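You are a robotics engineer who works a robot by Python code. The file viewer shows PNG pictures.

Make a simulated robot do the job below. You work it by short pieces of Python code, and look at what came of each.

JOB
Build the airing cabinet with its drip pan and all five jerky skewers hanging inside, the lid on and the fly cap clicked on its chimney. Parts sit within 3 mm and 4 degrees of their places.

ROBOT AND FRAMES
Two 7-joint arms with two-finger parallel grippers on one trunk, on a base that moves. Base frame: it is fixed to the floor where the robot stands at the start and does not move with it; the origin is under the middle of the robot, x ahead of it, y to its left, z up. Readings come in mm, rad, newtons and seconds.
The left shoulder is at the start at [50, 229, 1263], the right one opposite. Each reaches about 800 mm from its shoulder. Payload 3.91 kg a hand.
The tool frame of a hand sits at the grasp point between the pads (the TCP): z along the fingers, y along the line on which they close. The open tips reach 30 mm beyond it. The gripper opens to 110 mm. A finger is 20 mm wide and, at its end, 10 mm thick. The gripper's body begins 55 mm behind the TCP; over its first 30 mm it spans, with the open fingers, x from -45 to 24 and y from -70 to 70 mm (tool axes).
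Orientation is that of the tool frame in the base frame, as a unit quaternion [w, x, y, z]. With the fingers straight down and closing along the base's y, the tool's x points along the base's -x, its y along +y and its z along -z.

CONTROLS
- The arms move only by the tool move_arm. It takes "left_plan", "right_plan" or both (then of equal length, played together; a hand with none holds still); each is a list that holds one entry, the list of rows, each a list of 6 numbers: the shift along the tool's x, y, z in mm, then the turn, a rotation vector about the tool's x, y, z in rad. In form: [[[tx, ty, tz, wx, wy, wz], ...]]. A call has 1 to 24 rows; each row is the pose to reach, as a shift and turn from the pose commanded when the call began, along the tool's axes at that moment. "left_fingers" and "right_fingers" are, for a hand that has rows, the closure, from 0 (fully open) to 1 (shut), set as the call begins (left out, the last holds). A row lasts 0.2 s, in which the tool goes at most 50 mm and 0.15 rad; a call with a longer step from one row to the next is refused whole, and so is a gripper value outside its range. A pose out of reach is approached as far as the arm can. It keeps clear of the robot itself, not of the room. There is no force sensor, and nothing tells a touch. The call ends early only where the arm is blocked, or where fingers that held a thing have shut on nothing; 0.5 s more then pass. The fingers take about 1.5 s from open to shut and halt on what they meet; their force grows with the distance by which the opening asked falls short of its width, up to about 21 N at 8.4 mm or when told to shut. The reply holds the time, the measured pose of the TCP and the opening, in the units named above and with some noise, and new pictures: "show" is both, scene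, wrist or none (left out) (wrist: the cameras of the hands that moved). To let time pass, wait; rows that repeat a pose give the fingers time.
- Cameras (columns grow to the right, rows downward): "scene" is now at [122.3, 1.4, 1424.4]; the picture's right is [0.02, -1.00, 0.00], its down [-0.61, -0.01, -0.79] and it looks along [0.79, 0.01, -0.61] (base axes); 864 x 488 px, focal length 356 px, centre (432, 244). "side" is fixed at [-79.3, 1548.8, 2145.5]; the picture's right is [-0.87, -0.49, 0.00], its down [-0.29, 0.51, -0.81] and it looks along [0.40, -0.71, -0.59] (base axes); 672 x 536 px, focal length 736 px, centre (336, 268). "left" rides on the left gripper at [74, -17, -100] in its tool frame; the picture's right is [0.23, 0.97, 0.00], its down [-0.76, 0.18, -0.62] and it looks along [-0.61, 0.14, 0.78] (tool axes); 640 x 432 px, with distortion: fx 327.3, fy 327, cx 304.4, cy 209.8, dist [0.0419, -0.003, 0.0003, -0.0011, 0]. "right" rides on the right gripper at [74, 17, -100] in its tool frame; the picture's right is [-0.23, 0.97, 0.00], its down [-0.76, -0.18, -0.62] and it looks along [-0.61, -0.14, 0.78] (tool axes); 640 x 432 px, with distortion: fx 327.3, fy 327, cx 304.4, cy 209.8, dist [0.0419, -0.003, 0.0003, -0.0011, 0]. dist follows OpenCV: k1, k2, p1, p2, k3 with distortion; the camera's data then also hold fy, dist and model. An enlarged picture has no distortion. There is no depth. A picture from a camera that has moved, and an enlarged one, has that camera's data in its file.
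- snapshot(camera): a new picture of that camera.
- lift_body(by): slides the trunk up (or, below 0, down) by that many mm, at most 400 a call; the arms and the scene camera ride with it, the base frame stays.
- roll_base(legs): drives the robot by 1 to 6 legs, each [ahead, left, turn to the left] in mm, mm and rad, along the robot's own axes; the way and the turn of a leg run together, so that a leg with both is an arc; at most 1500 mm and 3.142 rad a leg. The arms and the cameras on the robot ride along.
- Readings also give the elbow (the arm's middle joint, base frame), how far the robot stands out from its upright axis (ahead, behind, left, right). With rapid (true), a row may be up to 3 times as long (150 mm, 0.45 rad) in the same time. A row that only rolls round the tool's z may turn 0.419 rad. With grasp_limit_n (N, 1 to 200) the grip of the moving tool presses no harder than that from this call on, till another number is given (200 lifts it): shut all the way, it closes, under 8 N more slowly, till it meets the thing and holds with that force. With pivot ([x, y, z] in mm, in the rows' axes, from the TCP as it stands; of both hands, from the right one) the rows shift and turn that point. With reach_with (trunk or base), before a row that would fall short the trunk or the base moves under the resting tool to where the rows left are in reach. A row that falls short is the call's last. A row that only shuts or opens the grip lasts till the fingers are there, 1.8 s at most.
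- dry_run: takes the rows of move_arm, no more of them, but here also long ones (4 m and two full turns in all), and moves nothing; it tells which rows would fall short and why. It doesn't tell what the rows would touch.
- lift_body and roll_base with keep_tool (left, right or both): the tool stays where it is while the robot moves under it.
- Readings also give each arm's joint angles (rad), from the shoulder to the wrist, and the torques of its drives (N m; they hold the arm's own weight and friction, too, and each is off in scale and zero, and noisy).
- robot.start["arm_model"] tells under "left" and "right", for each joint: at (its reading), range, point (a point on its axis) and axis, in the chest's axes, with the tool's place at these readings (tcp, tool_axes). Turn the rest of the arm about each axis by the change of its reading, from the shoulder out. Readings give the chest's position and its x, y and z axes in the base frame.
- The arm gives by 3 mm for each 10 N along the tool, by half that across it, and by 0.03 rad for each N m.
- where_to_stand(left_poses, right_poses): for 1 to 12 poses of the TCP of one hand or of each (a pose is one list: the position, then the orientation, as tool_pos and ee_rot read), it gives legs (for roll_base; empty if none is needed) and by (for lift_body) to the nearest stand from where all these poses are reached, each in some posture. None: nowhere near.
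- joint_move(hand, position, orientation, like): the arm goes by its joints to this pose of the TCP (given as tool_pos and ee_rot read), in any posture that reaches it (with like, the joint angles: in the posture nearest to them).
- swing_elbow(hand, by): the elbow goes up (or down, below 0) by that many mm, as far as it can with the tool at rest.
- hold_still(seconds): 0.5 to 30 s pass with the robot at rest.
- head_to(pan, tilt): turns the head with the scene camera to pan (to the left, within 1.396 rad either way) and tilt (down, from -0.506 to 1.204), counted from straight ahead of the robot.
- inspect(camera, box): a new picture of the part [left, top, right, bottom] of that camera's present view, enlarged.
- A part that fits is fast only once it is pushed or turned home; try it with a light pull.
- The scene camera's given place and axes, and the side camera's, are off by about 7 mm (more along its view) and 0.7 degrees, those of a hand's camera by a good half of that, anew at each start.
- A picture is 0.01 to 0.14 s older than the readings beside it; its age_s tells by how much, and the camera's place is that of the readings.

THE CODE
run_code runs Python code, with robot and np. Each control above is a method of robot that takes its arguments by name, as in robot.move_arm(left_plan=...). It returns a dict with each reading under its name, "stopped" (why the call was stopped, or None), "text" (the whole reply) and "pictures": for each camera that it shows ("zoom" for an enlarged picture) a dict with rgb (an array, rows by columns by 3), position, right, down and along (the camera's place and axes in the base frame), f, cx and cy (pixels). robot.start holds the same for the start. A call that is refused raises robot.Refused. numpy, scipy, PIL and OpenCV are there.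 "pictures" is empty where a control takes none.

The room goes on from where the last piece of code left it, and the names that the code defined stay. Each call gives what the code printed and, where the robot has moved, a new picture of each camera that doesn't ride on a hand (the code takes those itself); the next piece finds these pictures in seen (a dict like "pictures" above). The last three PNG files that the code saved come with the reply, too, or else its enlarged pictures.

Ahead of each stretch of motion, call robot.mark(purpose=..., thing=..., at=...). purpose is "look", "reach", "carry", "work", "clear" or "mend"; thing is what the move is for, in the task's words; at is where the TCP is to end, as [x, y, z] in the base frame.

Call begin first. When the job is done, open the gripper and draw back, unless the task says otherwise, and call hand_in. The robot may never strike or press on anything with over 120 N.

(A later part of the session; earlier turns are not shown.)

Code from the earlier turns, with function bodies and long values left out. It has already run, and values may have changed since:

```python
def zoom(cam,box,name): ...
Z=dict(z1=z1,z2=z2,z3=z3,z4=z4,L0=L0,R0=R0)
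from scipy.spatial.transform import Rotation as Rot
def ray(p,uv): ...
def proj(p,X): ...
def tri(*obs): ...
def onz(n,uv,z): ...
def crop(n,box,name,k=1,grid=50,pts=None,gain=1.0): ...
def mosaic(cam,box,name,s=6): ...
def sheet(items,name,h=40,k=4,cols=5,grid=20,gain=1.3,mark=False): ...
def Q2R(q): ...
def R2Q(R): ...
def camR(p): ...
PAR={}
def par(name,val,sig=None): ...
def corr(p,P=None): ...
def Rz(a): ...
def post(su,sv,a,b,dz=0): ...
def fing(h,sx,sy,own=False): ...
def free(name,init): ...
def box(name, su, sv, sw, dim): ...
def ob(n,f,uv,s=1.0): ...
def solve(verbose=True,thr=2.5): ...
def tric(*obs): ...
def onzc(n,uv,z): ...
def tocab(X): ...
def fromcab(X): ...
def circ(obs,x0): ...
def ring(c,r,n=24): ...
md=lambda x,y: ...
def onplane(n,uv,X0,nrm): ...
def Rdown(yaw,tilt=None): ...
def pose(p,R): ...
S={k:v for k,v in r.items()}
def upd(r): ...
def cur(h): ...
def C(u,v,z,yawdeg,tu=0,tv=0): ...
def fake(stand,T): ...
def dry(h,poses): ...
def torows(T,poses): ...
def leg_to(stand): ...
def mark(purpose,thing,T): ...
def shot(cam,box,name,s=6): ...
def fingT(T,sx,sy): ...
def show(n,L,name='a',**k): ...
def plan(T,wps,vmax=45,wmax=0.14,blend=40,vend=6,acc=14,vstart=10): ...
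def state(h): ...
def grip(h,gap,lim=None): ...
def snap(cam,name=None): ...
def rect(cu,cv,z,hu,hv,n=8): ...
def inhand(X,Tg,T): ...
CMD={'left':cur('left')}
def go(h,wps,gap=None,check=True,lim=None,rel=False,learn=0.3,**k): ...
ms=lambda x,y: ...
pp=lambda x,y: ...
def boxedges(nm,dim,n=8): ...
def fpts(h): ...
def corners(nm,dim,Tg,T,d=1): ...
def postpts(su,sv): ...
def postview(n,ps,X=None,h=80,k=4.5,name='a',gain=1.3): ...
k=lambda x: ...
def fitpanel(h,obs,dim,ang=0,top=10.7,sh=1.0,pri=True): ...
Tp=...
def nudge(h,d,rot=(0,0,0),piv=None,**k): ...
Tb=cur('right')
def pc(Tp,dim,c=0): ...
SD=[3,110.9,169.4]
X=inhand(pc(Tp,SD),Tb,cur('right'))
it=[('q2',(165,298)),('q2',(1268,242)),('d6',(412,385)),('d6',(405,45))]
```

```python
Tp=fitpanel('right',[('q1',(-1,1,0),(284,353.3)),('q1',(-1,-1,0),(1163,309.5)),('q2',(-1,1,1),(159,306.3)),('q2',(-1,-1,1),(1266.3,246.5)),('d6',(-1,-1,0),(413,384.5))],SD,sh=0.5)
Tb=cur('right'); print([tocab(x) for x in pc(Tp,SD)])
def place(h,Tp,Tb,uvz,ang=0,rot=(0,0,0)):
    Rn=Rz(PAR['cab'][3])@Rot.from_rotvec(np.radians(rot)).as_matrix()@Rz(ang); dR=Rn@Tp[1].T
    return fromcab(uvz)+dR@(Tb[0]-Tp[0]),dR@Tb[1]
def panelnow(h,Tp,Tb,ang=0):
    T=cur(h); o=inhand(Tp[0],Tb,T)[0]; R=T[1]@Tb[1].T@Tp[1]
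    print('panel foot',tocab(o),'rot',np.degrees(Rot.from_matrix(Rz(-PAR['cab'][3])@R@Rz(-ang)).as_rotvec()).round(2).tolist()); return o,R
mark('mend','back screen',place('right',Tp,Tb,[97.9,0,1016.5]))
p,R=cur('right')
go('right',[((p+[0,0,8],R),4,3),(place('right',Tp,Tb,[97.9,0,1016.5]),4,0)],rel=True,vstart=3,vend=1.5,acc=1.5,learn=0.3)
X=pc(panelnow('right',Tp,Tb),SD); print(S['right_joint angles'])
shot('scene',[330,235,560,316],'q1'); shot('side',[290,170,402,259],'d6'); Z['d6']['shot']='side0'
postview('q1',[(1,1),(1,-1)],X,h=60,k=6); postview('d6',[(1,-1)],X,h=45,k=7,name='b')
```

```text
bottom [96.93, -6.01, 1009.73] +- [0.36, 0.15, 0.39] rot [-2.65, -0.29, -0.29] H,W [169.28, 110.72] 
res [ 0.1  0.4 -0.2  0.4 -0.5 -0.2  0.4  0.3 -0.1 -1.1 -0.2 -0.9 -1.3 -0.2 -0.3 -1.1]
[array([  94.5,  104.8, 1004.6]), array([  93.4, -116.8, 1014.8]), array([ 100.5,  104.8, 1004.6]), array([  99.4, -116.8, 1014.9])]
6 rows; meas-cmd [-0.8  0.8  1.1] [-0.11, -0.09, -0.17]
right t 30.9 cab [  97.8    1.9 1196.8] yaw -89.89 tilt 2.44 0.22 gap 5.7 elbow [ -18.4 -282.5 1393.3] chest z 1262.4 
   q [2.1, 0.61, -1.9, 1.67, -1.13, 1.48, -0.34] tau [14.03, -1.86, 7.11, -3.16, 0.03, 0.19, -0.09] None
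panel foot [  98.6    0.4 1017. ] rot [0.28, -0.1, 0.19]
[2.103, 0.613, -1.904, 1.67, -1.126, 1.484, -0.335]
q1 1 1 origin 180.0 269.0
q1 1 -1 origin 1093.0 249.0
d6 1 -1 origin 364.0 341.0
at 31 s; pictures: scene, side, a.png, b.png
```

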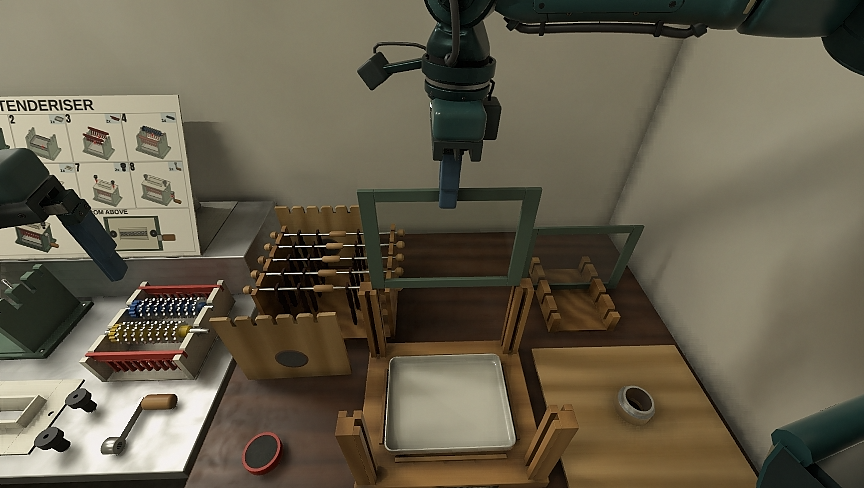

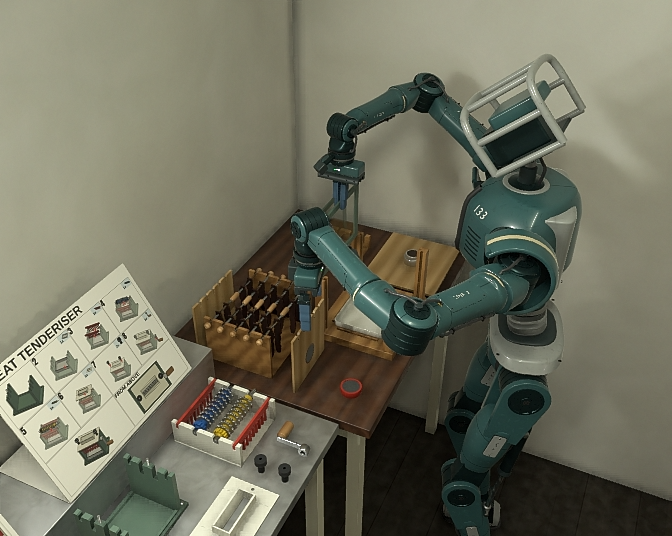

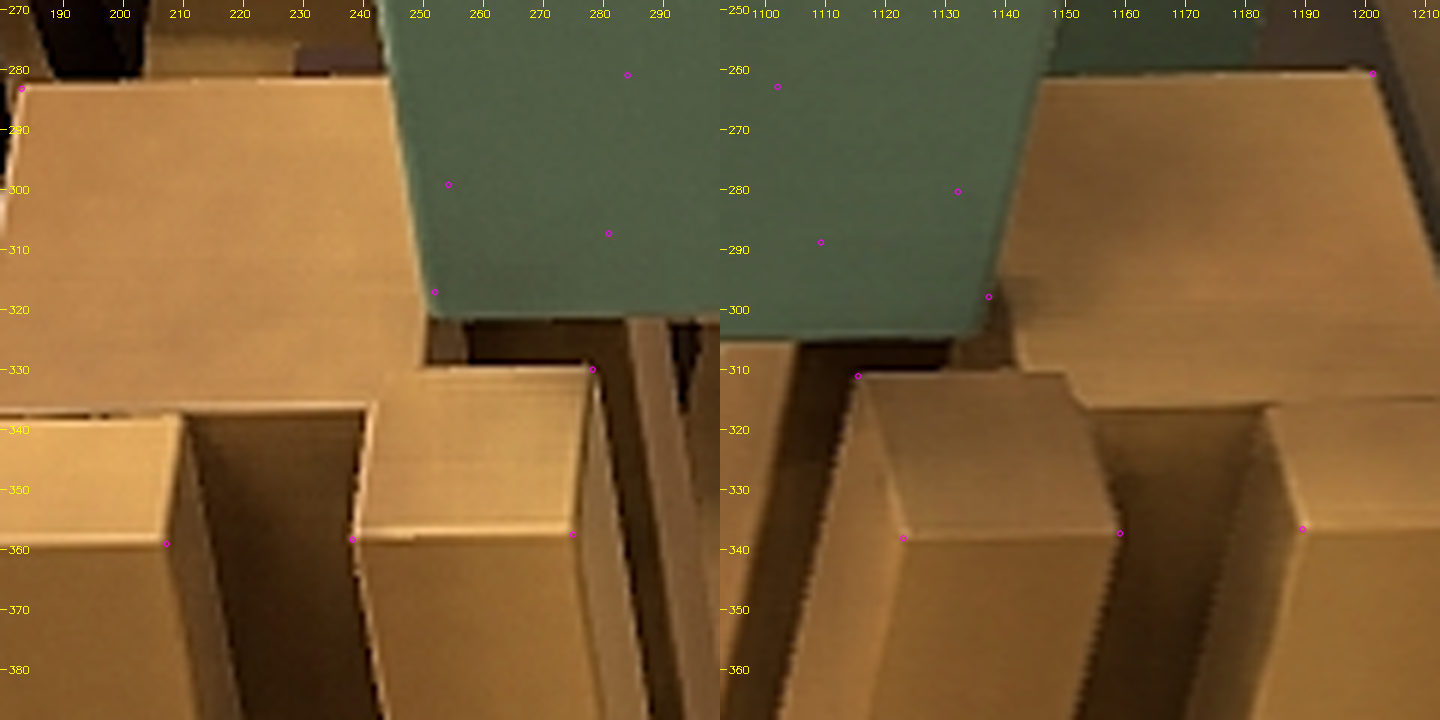

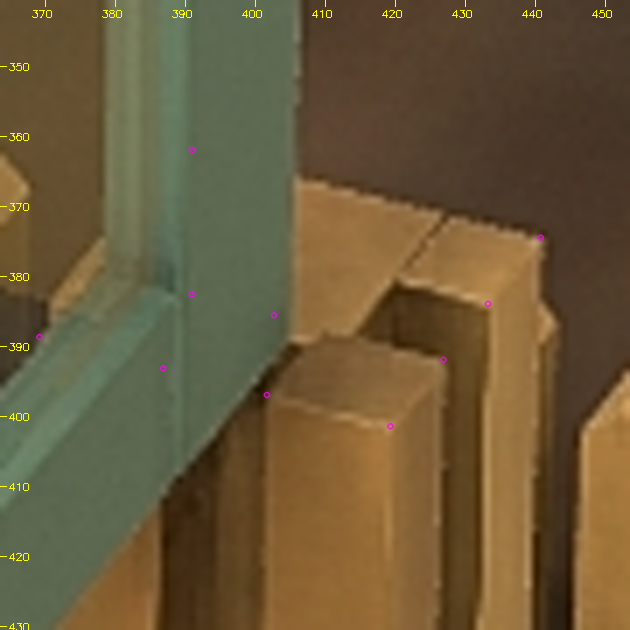

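```python
c=tocab(tric(('q1',(1135.5,304.7)),('d6',(405,389)))[0]); cl=tocab(onzc('q1',(250.7,322.3),c[2])); print(c,cl)
m=(c+cl)/2+[3,0,0]; print(m)
nudge('right',[97.9-m[0],-m[1],-4.0],vend=1.5,vstart=1.5,acc=0.3)
X=pc(panelnow('right',Tp,Tb),SD); print(S['right_joint angles'])
shot('scene',[330,235,560,316],'q1'); shot('side',[290,170,402,259],'d6'); Z['d6']['shot']='side0'
postview('q1',[(1,1),(1,-1)],X,h=60,k=6); postview('d6',[(1,-1)],X,h=45,k=7,name='b')
```

```text
[  94.6 -109.9 1015.4] [  95.5  111.8 1015.4]
[  98.     1.  1015.4]
3 rows; meas-cmd [-0.6  0.9 -0.6] [-0.07, -0.06, -0.12]
right t 31.8 cab [  97.6    1.4 1191.5] yaw -89.89 tilt 2.44 0.22 gap 5.7 elbow [ -16.4 -285.4 1389.9] chest z 1262.4 
   q [2.1, 0.62, -1.91, 1.68, -1.13, 1.48, -0.33] tau [13.48, -1.51, 6.66, -2.55, -0.03, 0.1, -0.02] None
panel foot [  98.5   -0.2 1011.7] rot [0.28, -0.1, 0.19]
[2.1, 0.616, -1.906, 1.679, -1.131, 1.477, -0.332]
q1 1 1 origin 180.0 269.0
q1 1 -1 origin 1094.0 249.0
d6 1 -1 origin 364.0 341.0
at 32 s; pictures: scene, side, a.png, b.png
```

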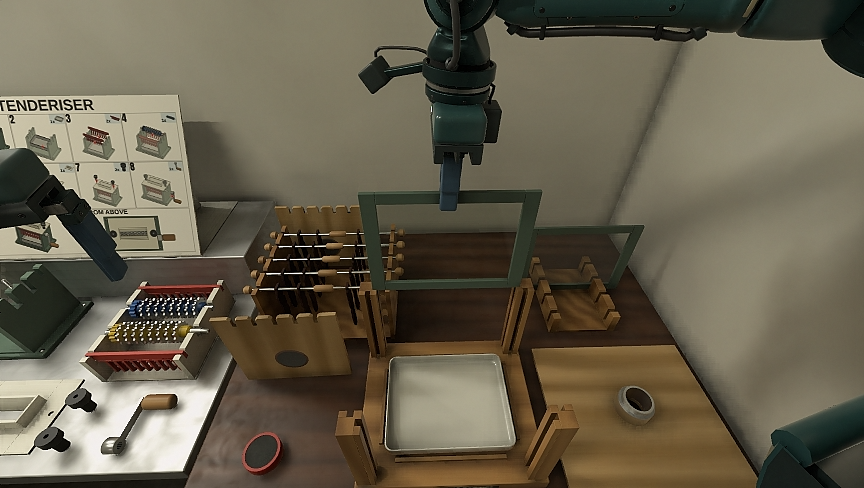

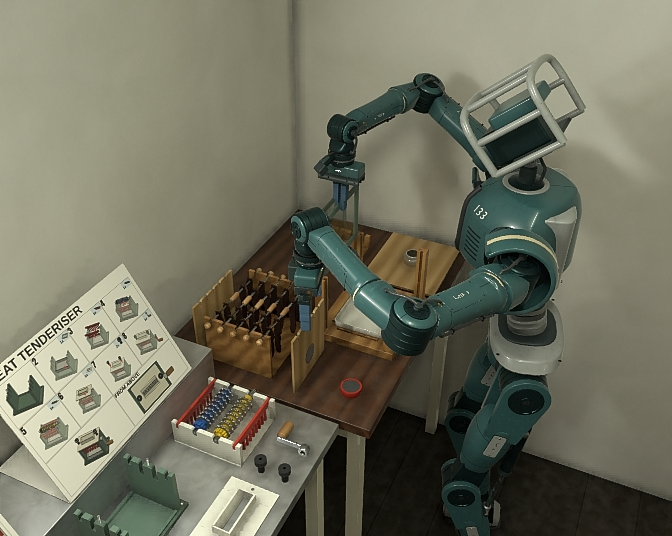

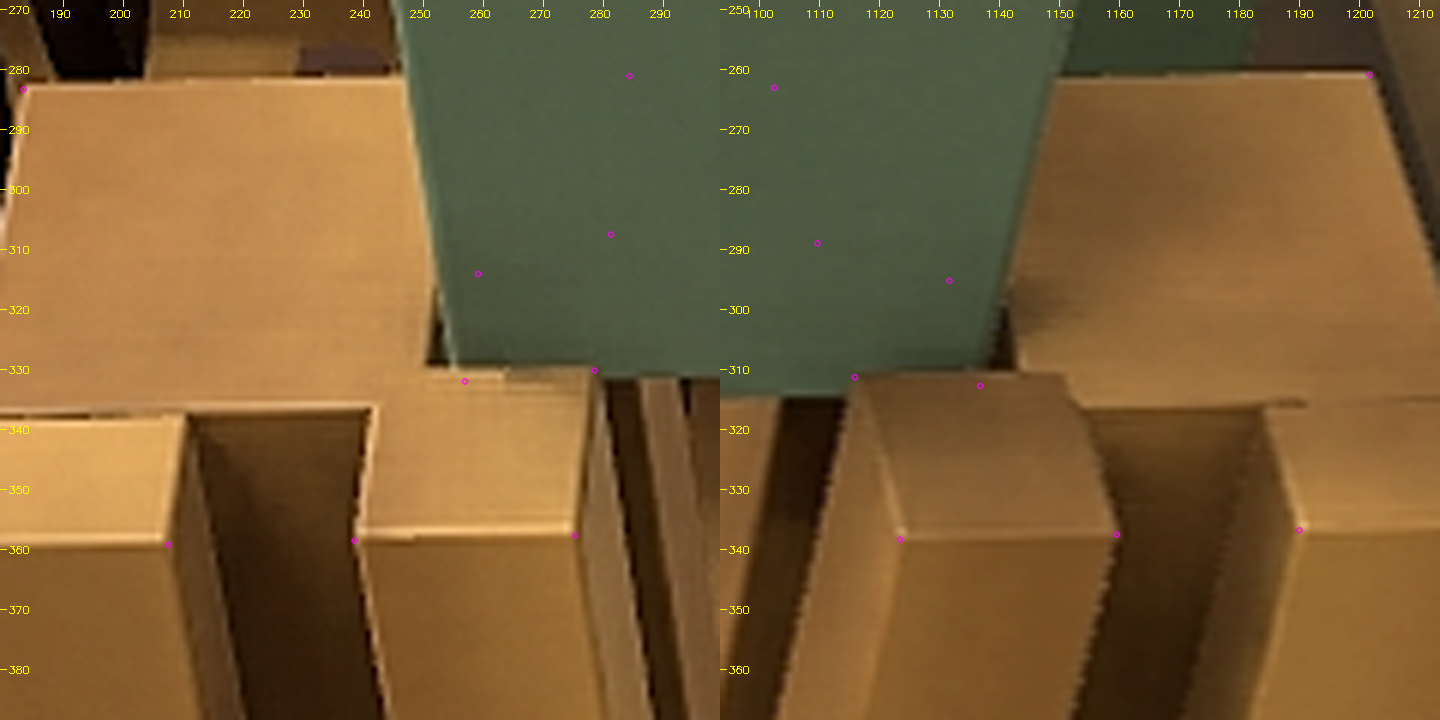

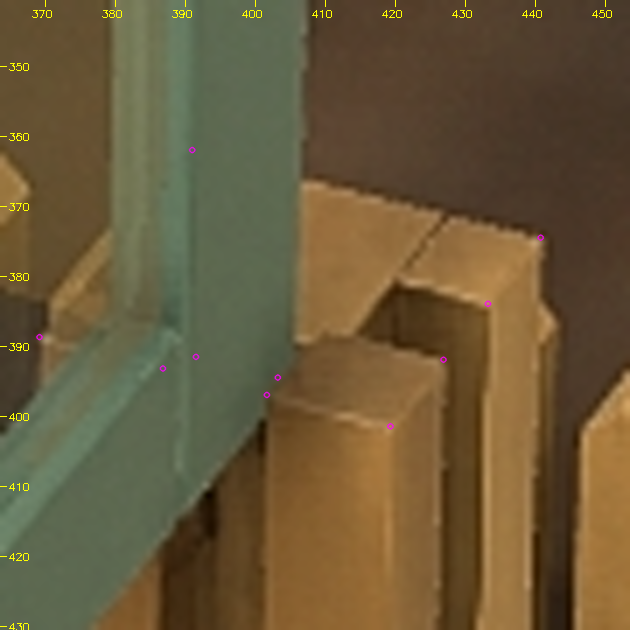

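```python
p,R=cur('right'); e=fromcab([97.9,1.4,1022]); mark('carry','back screen',(e,R))
go('right',[((p+[0,0,-10],R),3.5,0),((e,R),18,0)],rel=True,vstart=2,vend=2,acc=4)
X=pc(panelnow('right',Tp,Tb),SD,1)
shot('scene',[330,250,560,331],'q1'); postview('q1',[(1,1),(1,-1)],X,h=60,k=6)
```

```text
16 rows; meas-cmd [-0.7  1.   2.7] [-0.07, -0.22, -0.11]
right t 35.4 cab [  97.5    1.8 1025.2] yaw -89.89 tilt 2.43 0.06 gap 5.7 elbow [   9.5 -274.  1326.8] chest z 1262.7 
   q [1.83, 0.6, -2.07, 1.74, -1.39, 1.15, -0.25] tau [13.81, -1.2, 6.13, -1.15, 0.07, 0.2, -0.02] None
panel foot [ 98.9   0.2 845.4] rot [0.27, -0.27, 0.19]
q1 1 1 origin 180.0 180.0
q1 1 -1 origin 1093.0 160.0
at 35 s; pictures: scene, side, a.png
```

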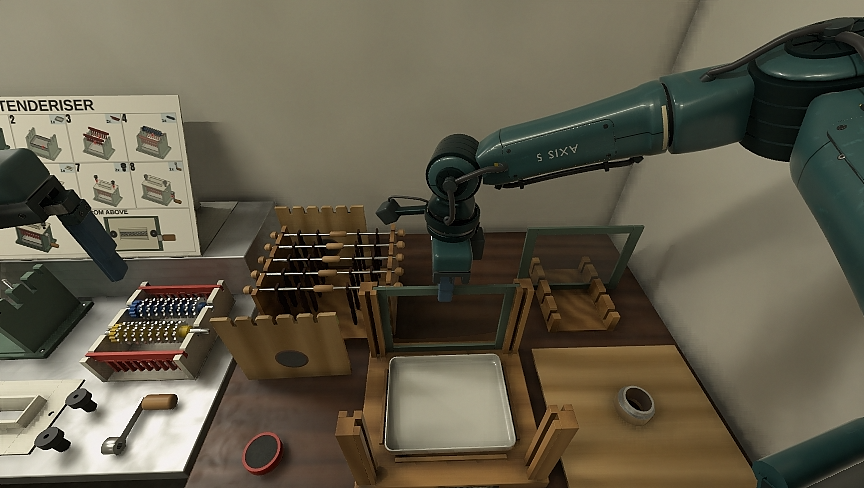

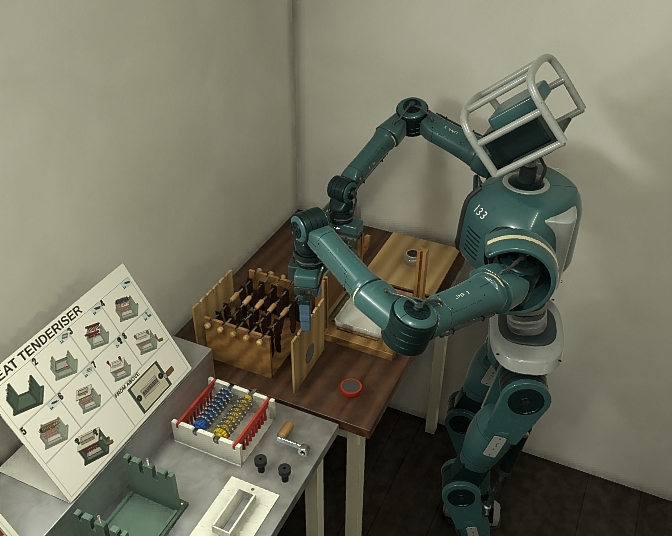

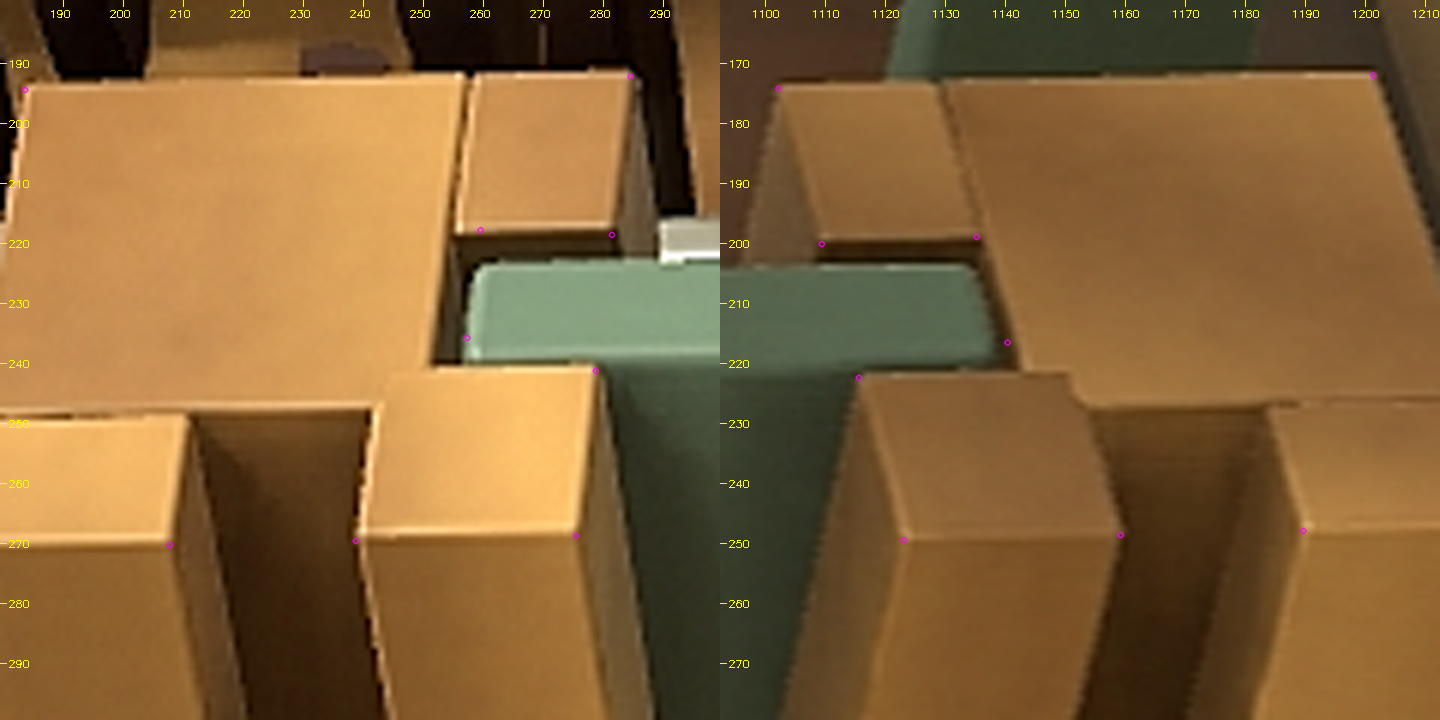

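```python
mark('clear','back screen',C(98,0,1075,-90))
grip('right',24)
s1=tocab(PAR['s1'][:3]); mark('reach','front screen',C(s1[0],s1[1],1008,-90))
go('right',[(C(98,1,1075,-90),45,22),(C(s1[0],s1[1],1070,-90),45,25),(C(s1[0],s1[1],1018,-90),45,0),(C(s1[0],s1[1],1008,-90),5,0)],vend=2)
grip('right',0); Tg=cur('right'); g=tocab(Tg[0])
Tp=(fromcab([g[0],s1[1],998.1-169.4]),Tg[1]@Rdown(-np.pi/2).T); Tb=Tg
F=place('right',Tp,Tb,[-97.9,0,1018]); mark('carry','front screen',place('right',Tp,Tb,[-97.9,0,843]))
up=lambda T,d:(T[0]+[0,0,d],T[1])
go('right',[(up(CMD['right'],52),22,5),(up(CMD['right'],218),45,25),(up(F,28),45,15),(up(F,9),20,0),(F,3.5,0)],vstart=6,vend=1.5)
X=pc(panelnow('right',Tp,Tb),SD)
shot('scene',[320,380,600,461],'q1'); shot('side',[350,190,462,279],'d6'); Z['d6']['shot']='side0'
postview('q1',[(-1,1),(-1,-1)],X,h=90,k=4); postview('d6',[(-1,-1)],X,h=45,k=7,name='b')
```

```text
right t 36.2 cab [  97.2    0.9 1023.2] yaw -89.89 tilt 2.43 0.06 gap 24.5 elbow [  11.5 -272.5 1320.1] chest z 1262.7 
   q [1.83, 0.59, -2.07, 1.74, -1.4, 1.15, -0.25] tau [13.12, -0.87, 6.51, -1.44, -0.06, 0.11, -0.04] None
14 rows; meas-cmd [-0.7 -1.1  0. ] [-0.07, 0.25, -0.05]
right t 39.3 cab [ 254.6 -275.5 1008. ] yaw -90.05 tilt -0.07 0.25 gap 24.5 elbow [ -21.5 -356.8 1281.2] chest z 1262.9 
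   q [1.7, 0.9, -2.08, 1.05, -1.29, 1.27, -1.22] tau [13.78, -2.04, 5.76, -1.98, -0.09, 0.1, -0.01] None
right t 40.5 cab [ 254.4 -275.4 1008.1] yaw -90.05 tilt 0.01 0.32 gap 5.4 elbow [ -21.5 -356.8 1281.2] chest z 1262.9 
   q [1.7, 0.89, -2.08, 1.05, -1.29, 1.27, -1.22] tau [13.5, -2.67, 5.71, -2.49, -0.08, 0.07, -0.04] None
22 rows; meas-cmd [ 0.2  0.4 -2.1] [-0.07, 0.25, -0.05]
right t 45.2 cab [ -98.8   -0.6 1195.3] yaw -90.05 tilt -0.07 0.25 gap 5.4 elbow [ -53.3 -291.5 1448.6] chest z 1263.8 
   q [2.35, 0.6, -1.85, 2.29, -0.95, 1.32, 0.21] tau [8.72, -1.88, 4.94, -3.49, -0.15, 0.1, 0.01] None
panel foot [ -98.5    0.2 1015.9] rot [-0.07, 0.25, -0.05]
q1 -1 1 origin 104.0 151.0
q1 -1 -1 origin 1348.0 113.0
d6 -1 -1 origin 384.0 318.0
at 45 s; pictures: scene, side, a.png, b.png
```

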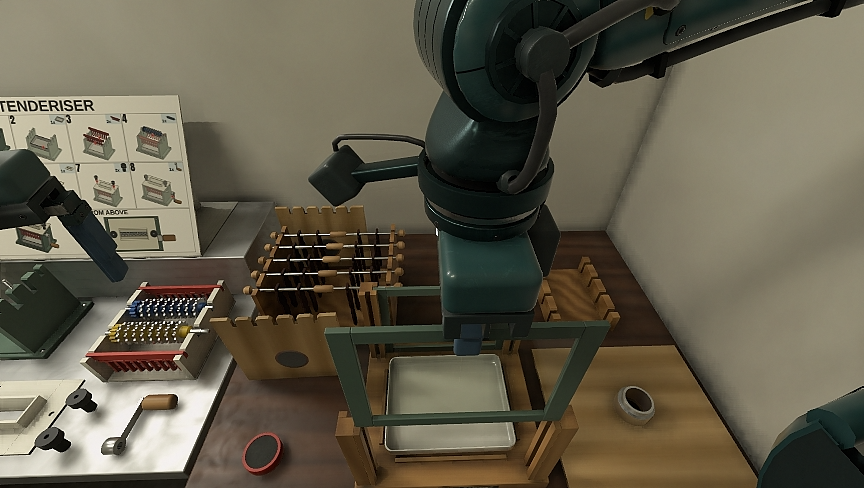

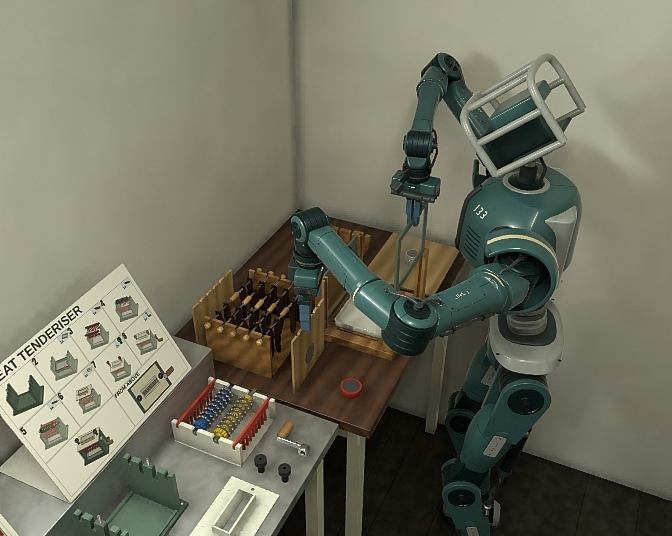

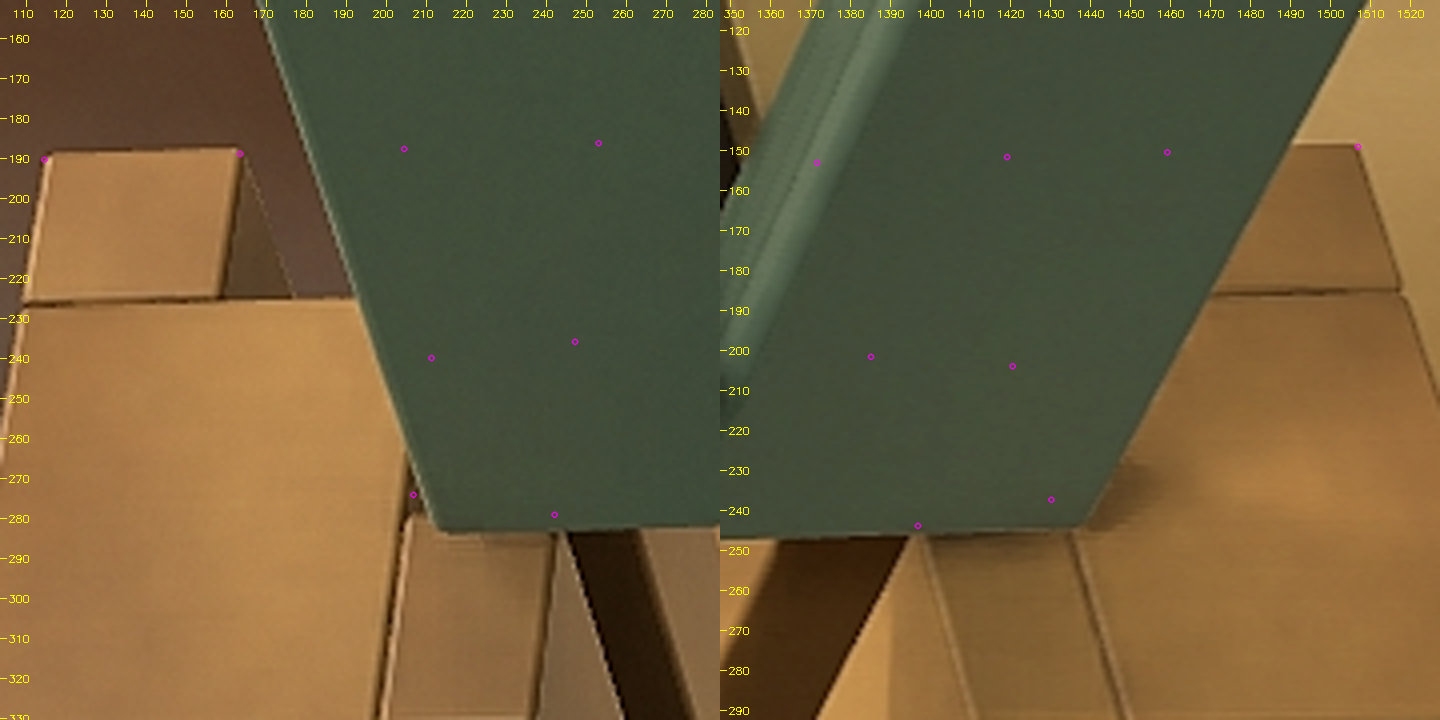

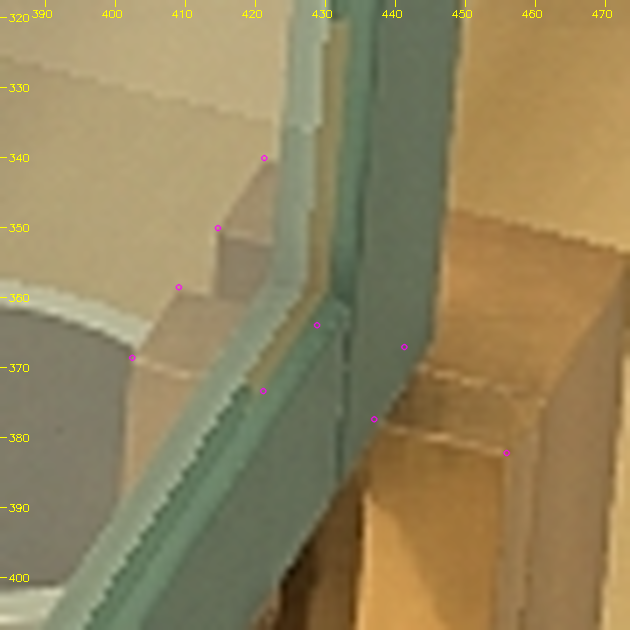

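```python
c=tocab(tric(('q1',(1438.3,245.1)),('d6',(445.5,366.0)))[0]); cl=tocab(onzc('q1',(212.7,284.9),c[2])); print(c,cl)
m=(c+cl)/2+[3,0,0]; print(m)
Tb=cur('right'); Tp=(fromcab(m),Rz(PAR['cab'][3]+(c[0]-cl[0])/222))
nudge('right',[-97.9-m[0],-m[1],-0.5],vend=1.0,vstart=1.0,acc=0.3)
X=pc(panelnow('right',Tp,Tb),SD)
shot('scene',[320,380,600,461],'q1'); shot('side',[350,190,462,279],'d6'); Z['d6']['shot']='side0'
postview('q1',[(-1,1),(-1,-1)],X,h=90,k=4); postview('d6',[(-1,-1)],X,h=45,k=7,name='b')
```

```text
[-103.3 -111.5 1016.6] [-103.7  109.7 1016.6]
[-100.5   -0.9 1016.6]
3 rows; meas-cmd [ 0.1 -0.1  0. ] [-0.05, 0.17, -0.04]
right t 46.1 cab [ -96.2   -0.1 1196.3] yaw -90.05 tilt -0.07 0.25 gap 5.4 elbow [ -51.8 -289.  1447.8] chest z 1263.8 
   q [2.35, 0.6, -1.86, 2.28, -0.96, 1.33, 0.2] tau [8.42, -1.03, 4.94, -3.96, -0.1, 0.19, -0.04] None
panel foot [ -97.9   -0.4 1017.6] rot [0.0, -0.0, 0.1]
q1 -1 1 origin 104.0 151.0
q1 -1 -1 origin 1348.0 113.0
d6 -1 -1 origin 384.0 318.0
at 46 s; pictures: scene, side, a.png, b.png
```

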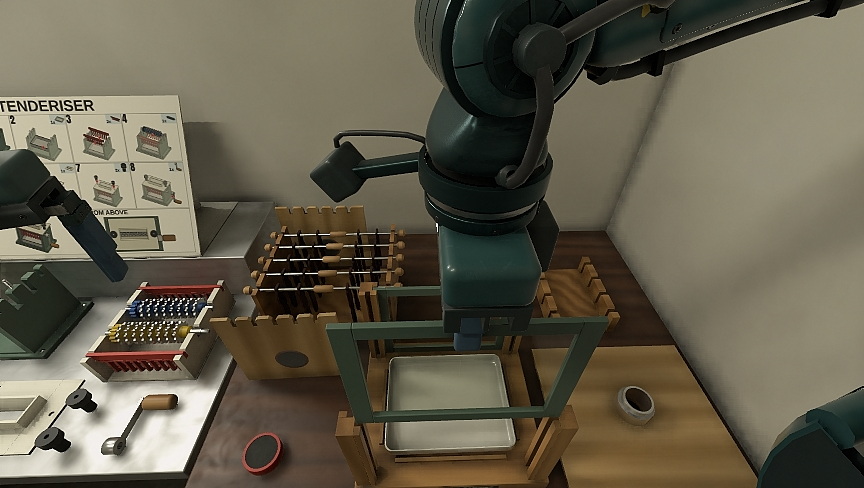

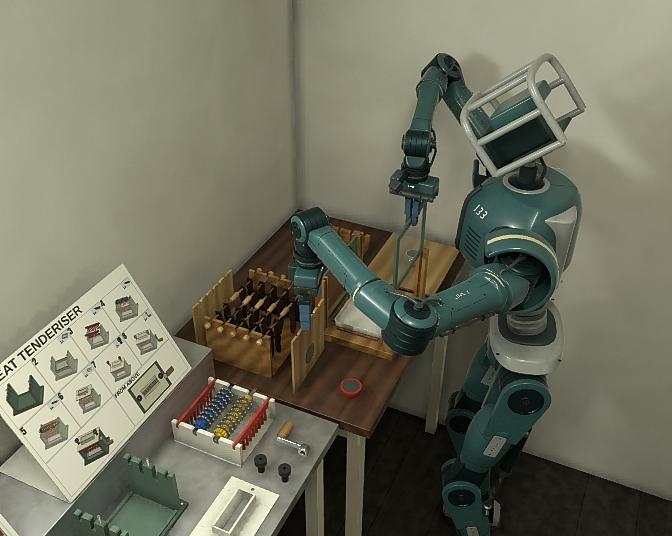

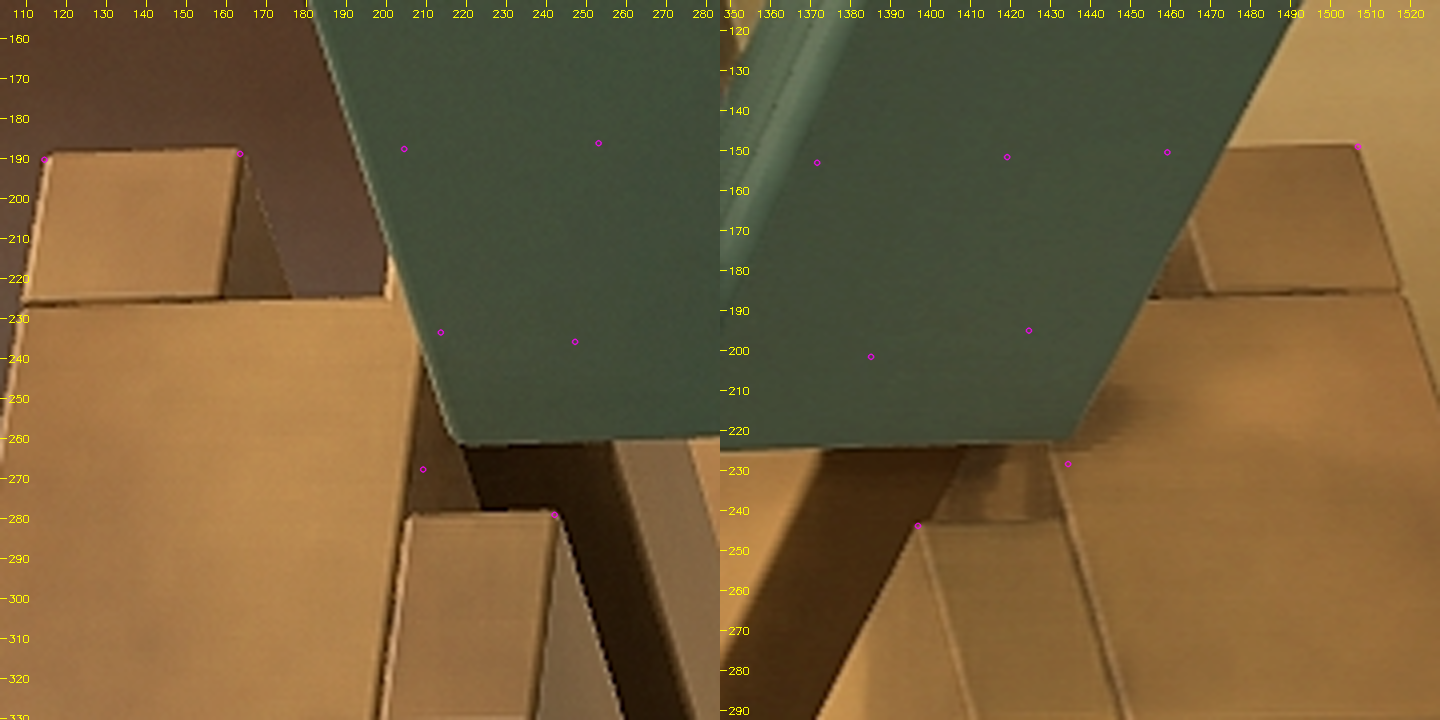

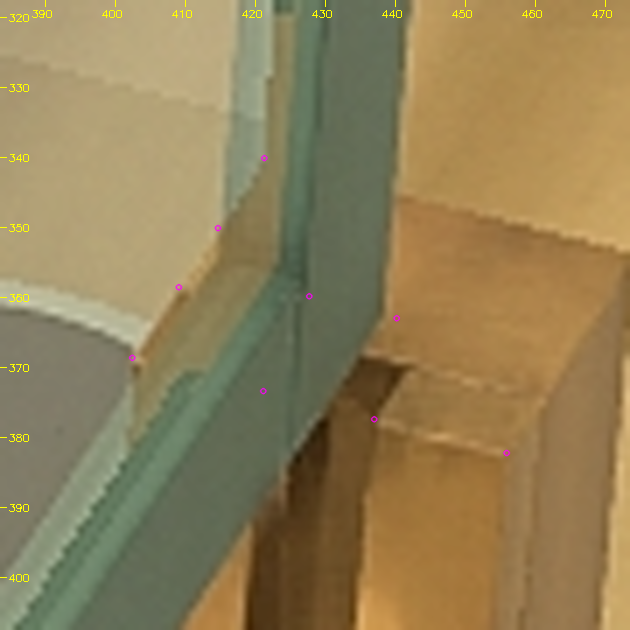

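```python
c=tocab(tric(('q1',(1435.5,222.8)),('d6',(438.3,361.7)))[0]); cl=tocab(onzc('q1',(217.3,263),c[2])); print(c,cl)
m=(c+cl)/2+[3,0,0]; print(m)
Tb=cur('right'); Tp=(fromcab(m),Rz(PAR['cab'][3]+(c[0]-cl[0])/222))
nudge('right',[-97.9-m[0],-m[1],1015-m[2]],vend=1.0,vstart=1.0,acc=0.3)
X=pc(panelnow('right',Tp,Tb),SD)
shot('scene',[320,380,600,461],'q1'); shot('side',[350,190,462,279],'d6'); Z['d6']['shot']='side0'
postview('q1',[(-1,1),(-1,-1)],X,h=90,k=4); postview('d6',[(-1,-1)],X,h=45,k=7,name='b')
```

```text
[ -99.7 -111.8 1017.7] [-100.3  109.1 1017.7]
[ -97.    -1.3 1017.7]
3 rows; meas-cmd [-0.5 -0.8 -1.7] [0.12, 0.15, -0.03]
right t 47.0 cab [ -97.7    0.5 1191.8] yaw -90.05 tilt 0.09 0.24 gap 5.4 elbow [ -51.2 -285.8 1445.5] chest z 1263.8 
   q [2.34, 0.6, -1.86, 2.29, -0.97, 1.32, 0.21] tau [8.67, -1.86, 4.99, -3.66, -0.14, 0.1, 0.02] None
panel foot [ -98.5   -0.2 1013.2] rot [0.16, -0.01, 0.16]
q1 -1 1 origin 104.0 152.0
q1 -1 -1 origin 1348.0 114.0
d6 -1 -1 origin 384.0 318.0
at 47 s; pictures: scene, side, a.png, b.png
```

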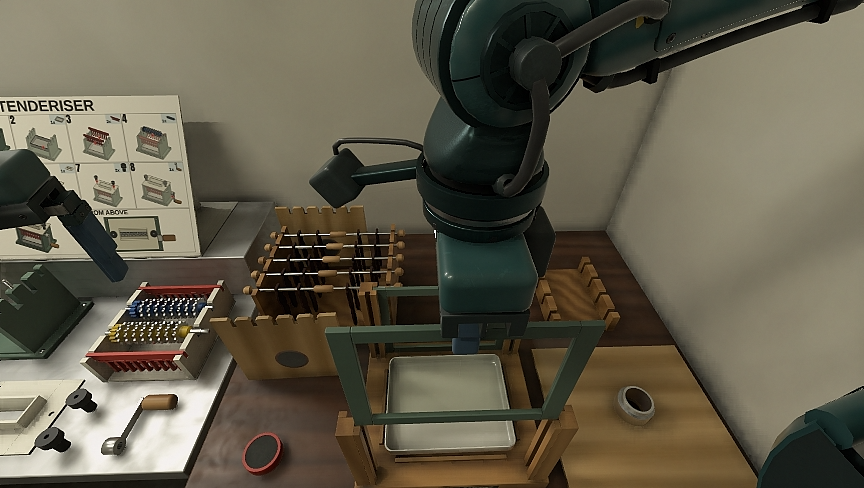

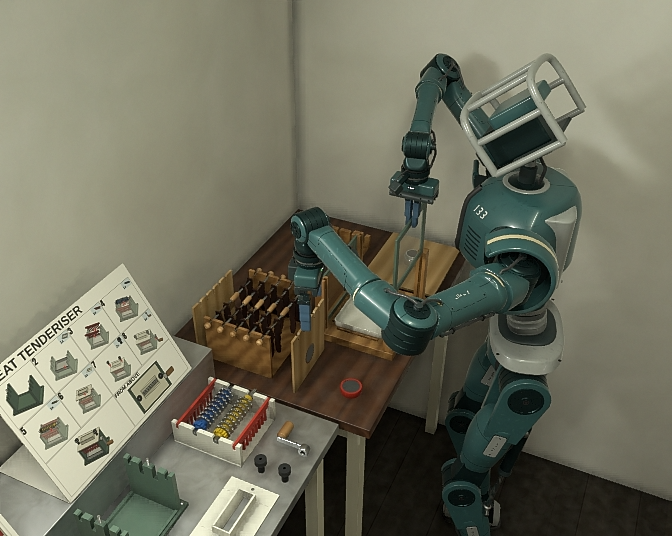

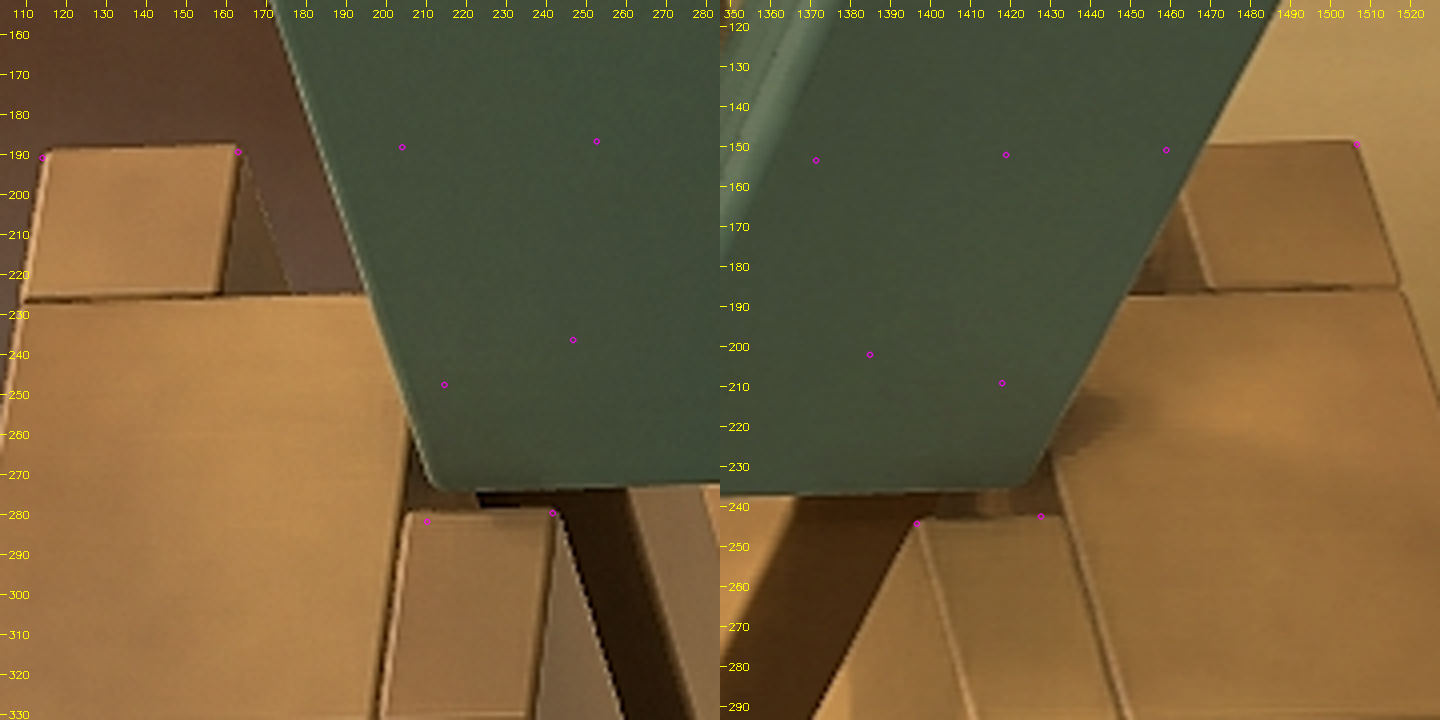

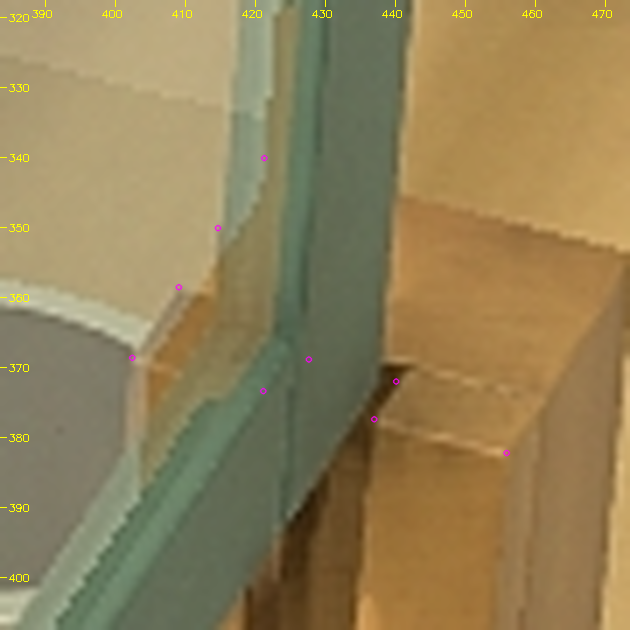

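```python
c=tocab(tric(('q1',(1424,236)),('d6',(438.5,369.2)))[0]); cl=tocab(onzc('q1',(211.2,276),c[2])); print(c,cl)
nudge('right',[-0.15,0,-5],vend=2.5,vstart=1.0,acc=0.5)
X=pc(panelnow('right',Tp,Tb),SD)
shot('scene',[320,380,600,461],'q1')
postview('q1',[(-1,1),(-1,-1)],X,h=90,k=4)
```

```text
[-100.7 -110.1 1014.9] [-101.3  110.4 1014.9]
3 rows; meas-cmd [ 1.1  0.4 -1.1] [-0.06, 0.14, -0.03]
right t 47.9 cab [ -96.3    1.6 1187.3] yaw -90.05 tilt -0.07 0.25 gap 5.4 elbow [ -49.9 -287.2 1442.5] chest z 1263.8 
   q [2.33, 0.6, -1.87, 2.29, -0.98, 1.31, 0.21] tau [8.7, -1.87, 5.21, -3.44, -0.13, 0.12, -0.01] None
panel foot [ -97.1    0.4 1008.7] rot [0.0, -0.0, 0.16]
q1 -1 1 origin 104.0 152.0
q1 -1 -1 origin 1348.0 114.0
at 48 s; pictures: scene, side, a.png
```

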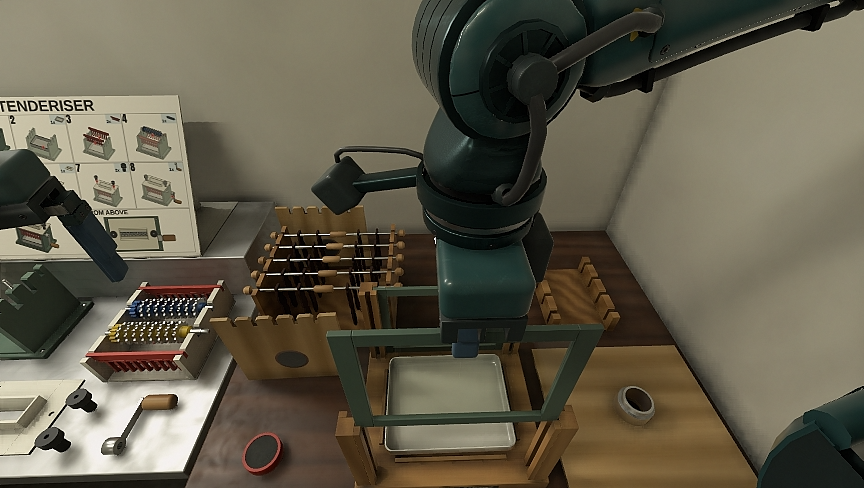

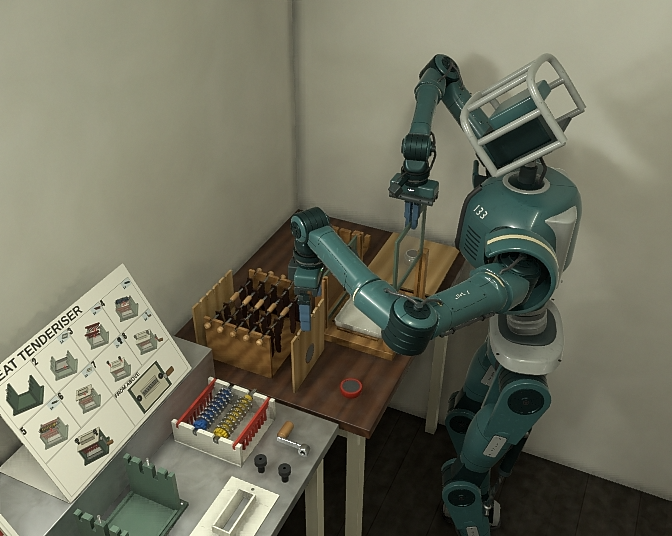

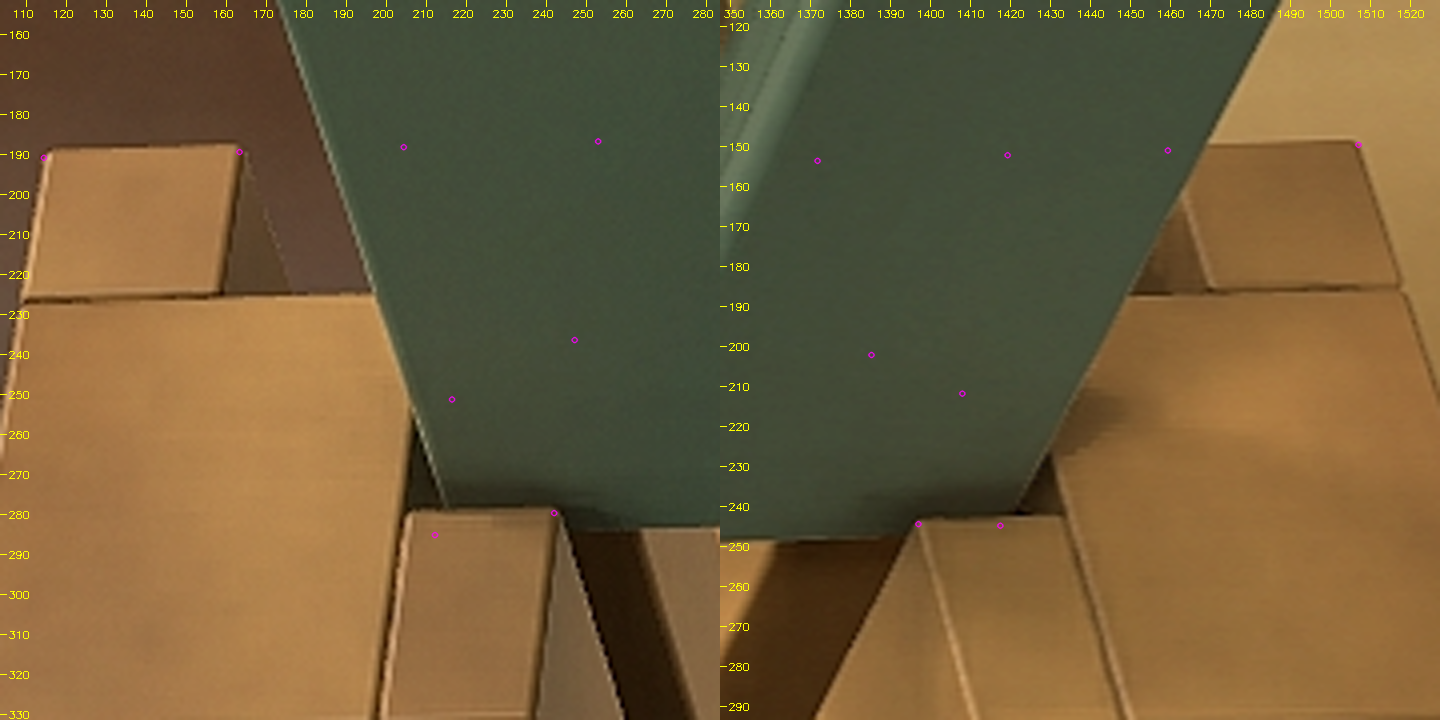

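```python
p,R=cur('right'); e=fromcab([-97.2,0.6,1021.5]); mark('carry','front screen',(e,R))
go('right',[((p+[0,0,-8],R),4,0),((e,R),18,0)],rel=True,vstart=3,vend=2,acc=4)
X=pc(panelnow('right',Tp,Tb),SD,1)
shot('scene',[320,380,600,461],'q1'); postview('q1',[(-1,1),(-1,-1)],X,h=90,k=4)
SA=(-350,145,-0.35)
def fake(stand,T):
    b=fromcab([stand[0],stand[1],0]); Rb=Rz(PAR['cab'][3]+stand[2])
    c=np.array(S['chest position']); c[2]=0; ax=S['chest axes'][0]; Rn=Rz(np.arctan2(ax[1],ax[0]))
    return c+Rn@Rb.T@(T[0]-b),Rn@Rb.T@T[1]
PK=C(-13,-297,1190,-270)
print(tocab(fake(SA,PK)[0]))
print(dry('right',[C(-97,0,1080,-90)]+[fake(SA,T) for T in [PK,C(-13,-297,866,-270),C(-13,-297,1080,-270),C(0,0,1080,-270),C(0,0,1050,-270)]]))
seq=[C(100,280,1100,45),C(67,257,1000,90),C(67,257,1210,90),C(0,118,1210,0),C(0,118,1020,0),C(0,118,1080,0),C(349,249,1080,90),C(349,249,1000,90),C(349,249,1215,90),C(0,218,1215,180),C(-60,279,1080,90),C(-60,279,853,90)]
print(dry('left',[fake(SA,T) for T in seq]))
```

```text
14 rows; meas-cmd [ 0.2 -0.6  0.9] [0.1, -0.04, -0.03]
right t 51.0 cab [ -97.6   -0.2 1023.3] yaw -90.05 tilt 0.08 0.08 gap 5.4 elbow [   6.1 -231.3 1380.6] chest z 1263.3 
   q [2.03, 0.43, -2.2, 2.37, -1.56, 0.98, 0.49] tau [9.15, -1.5, 4.44, -0.94, -0.11, 0.16, 0.05] None
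panel foot [-97.9  -0.9 844.7] rot [0.15, -0.17, 0.16]
q1 -1 1 origin 103.0 150.0
q1 -1 -1 origin 1348.0 112.0
[ 140.4 -147.2 1190. ]
every row is in reach
left hand would fall short: row 11, 12 (row 11: joint 4 at its end (1 is at the shoulder); short by 78.0 mm and 0.75 rad; another posture of the arm reaches the last pose; with reach_with the robot looks for a place from which the rows are in reach)
at 51 s; pictures: scene, side, a.png
```

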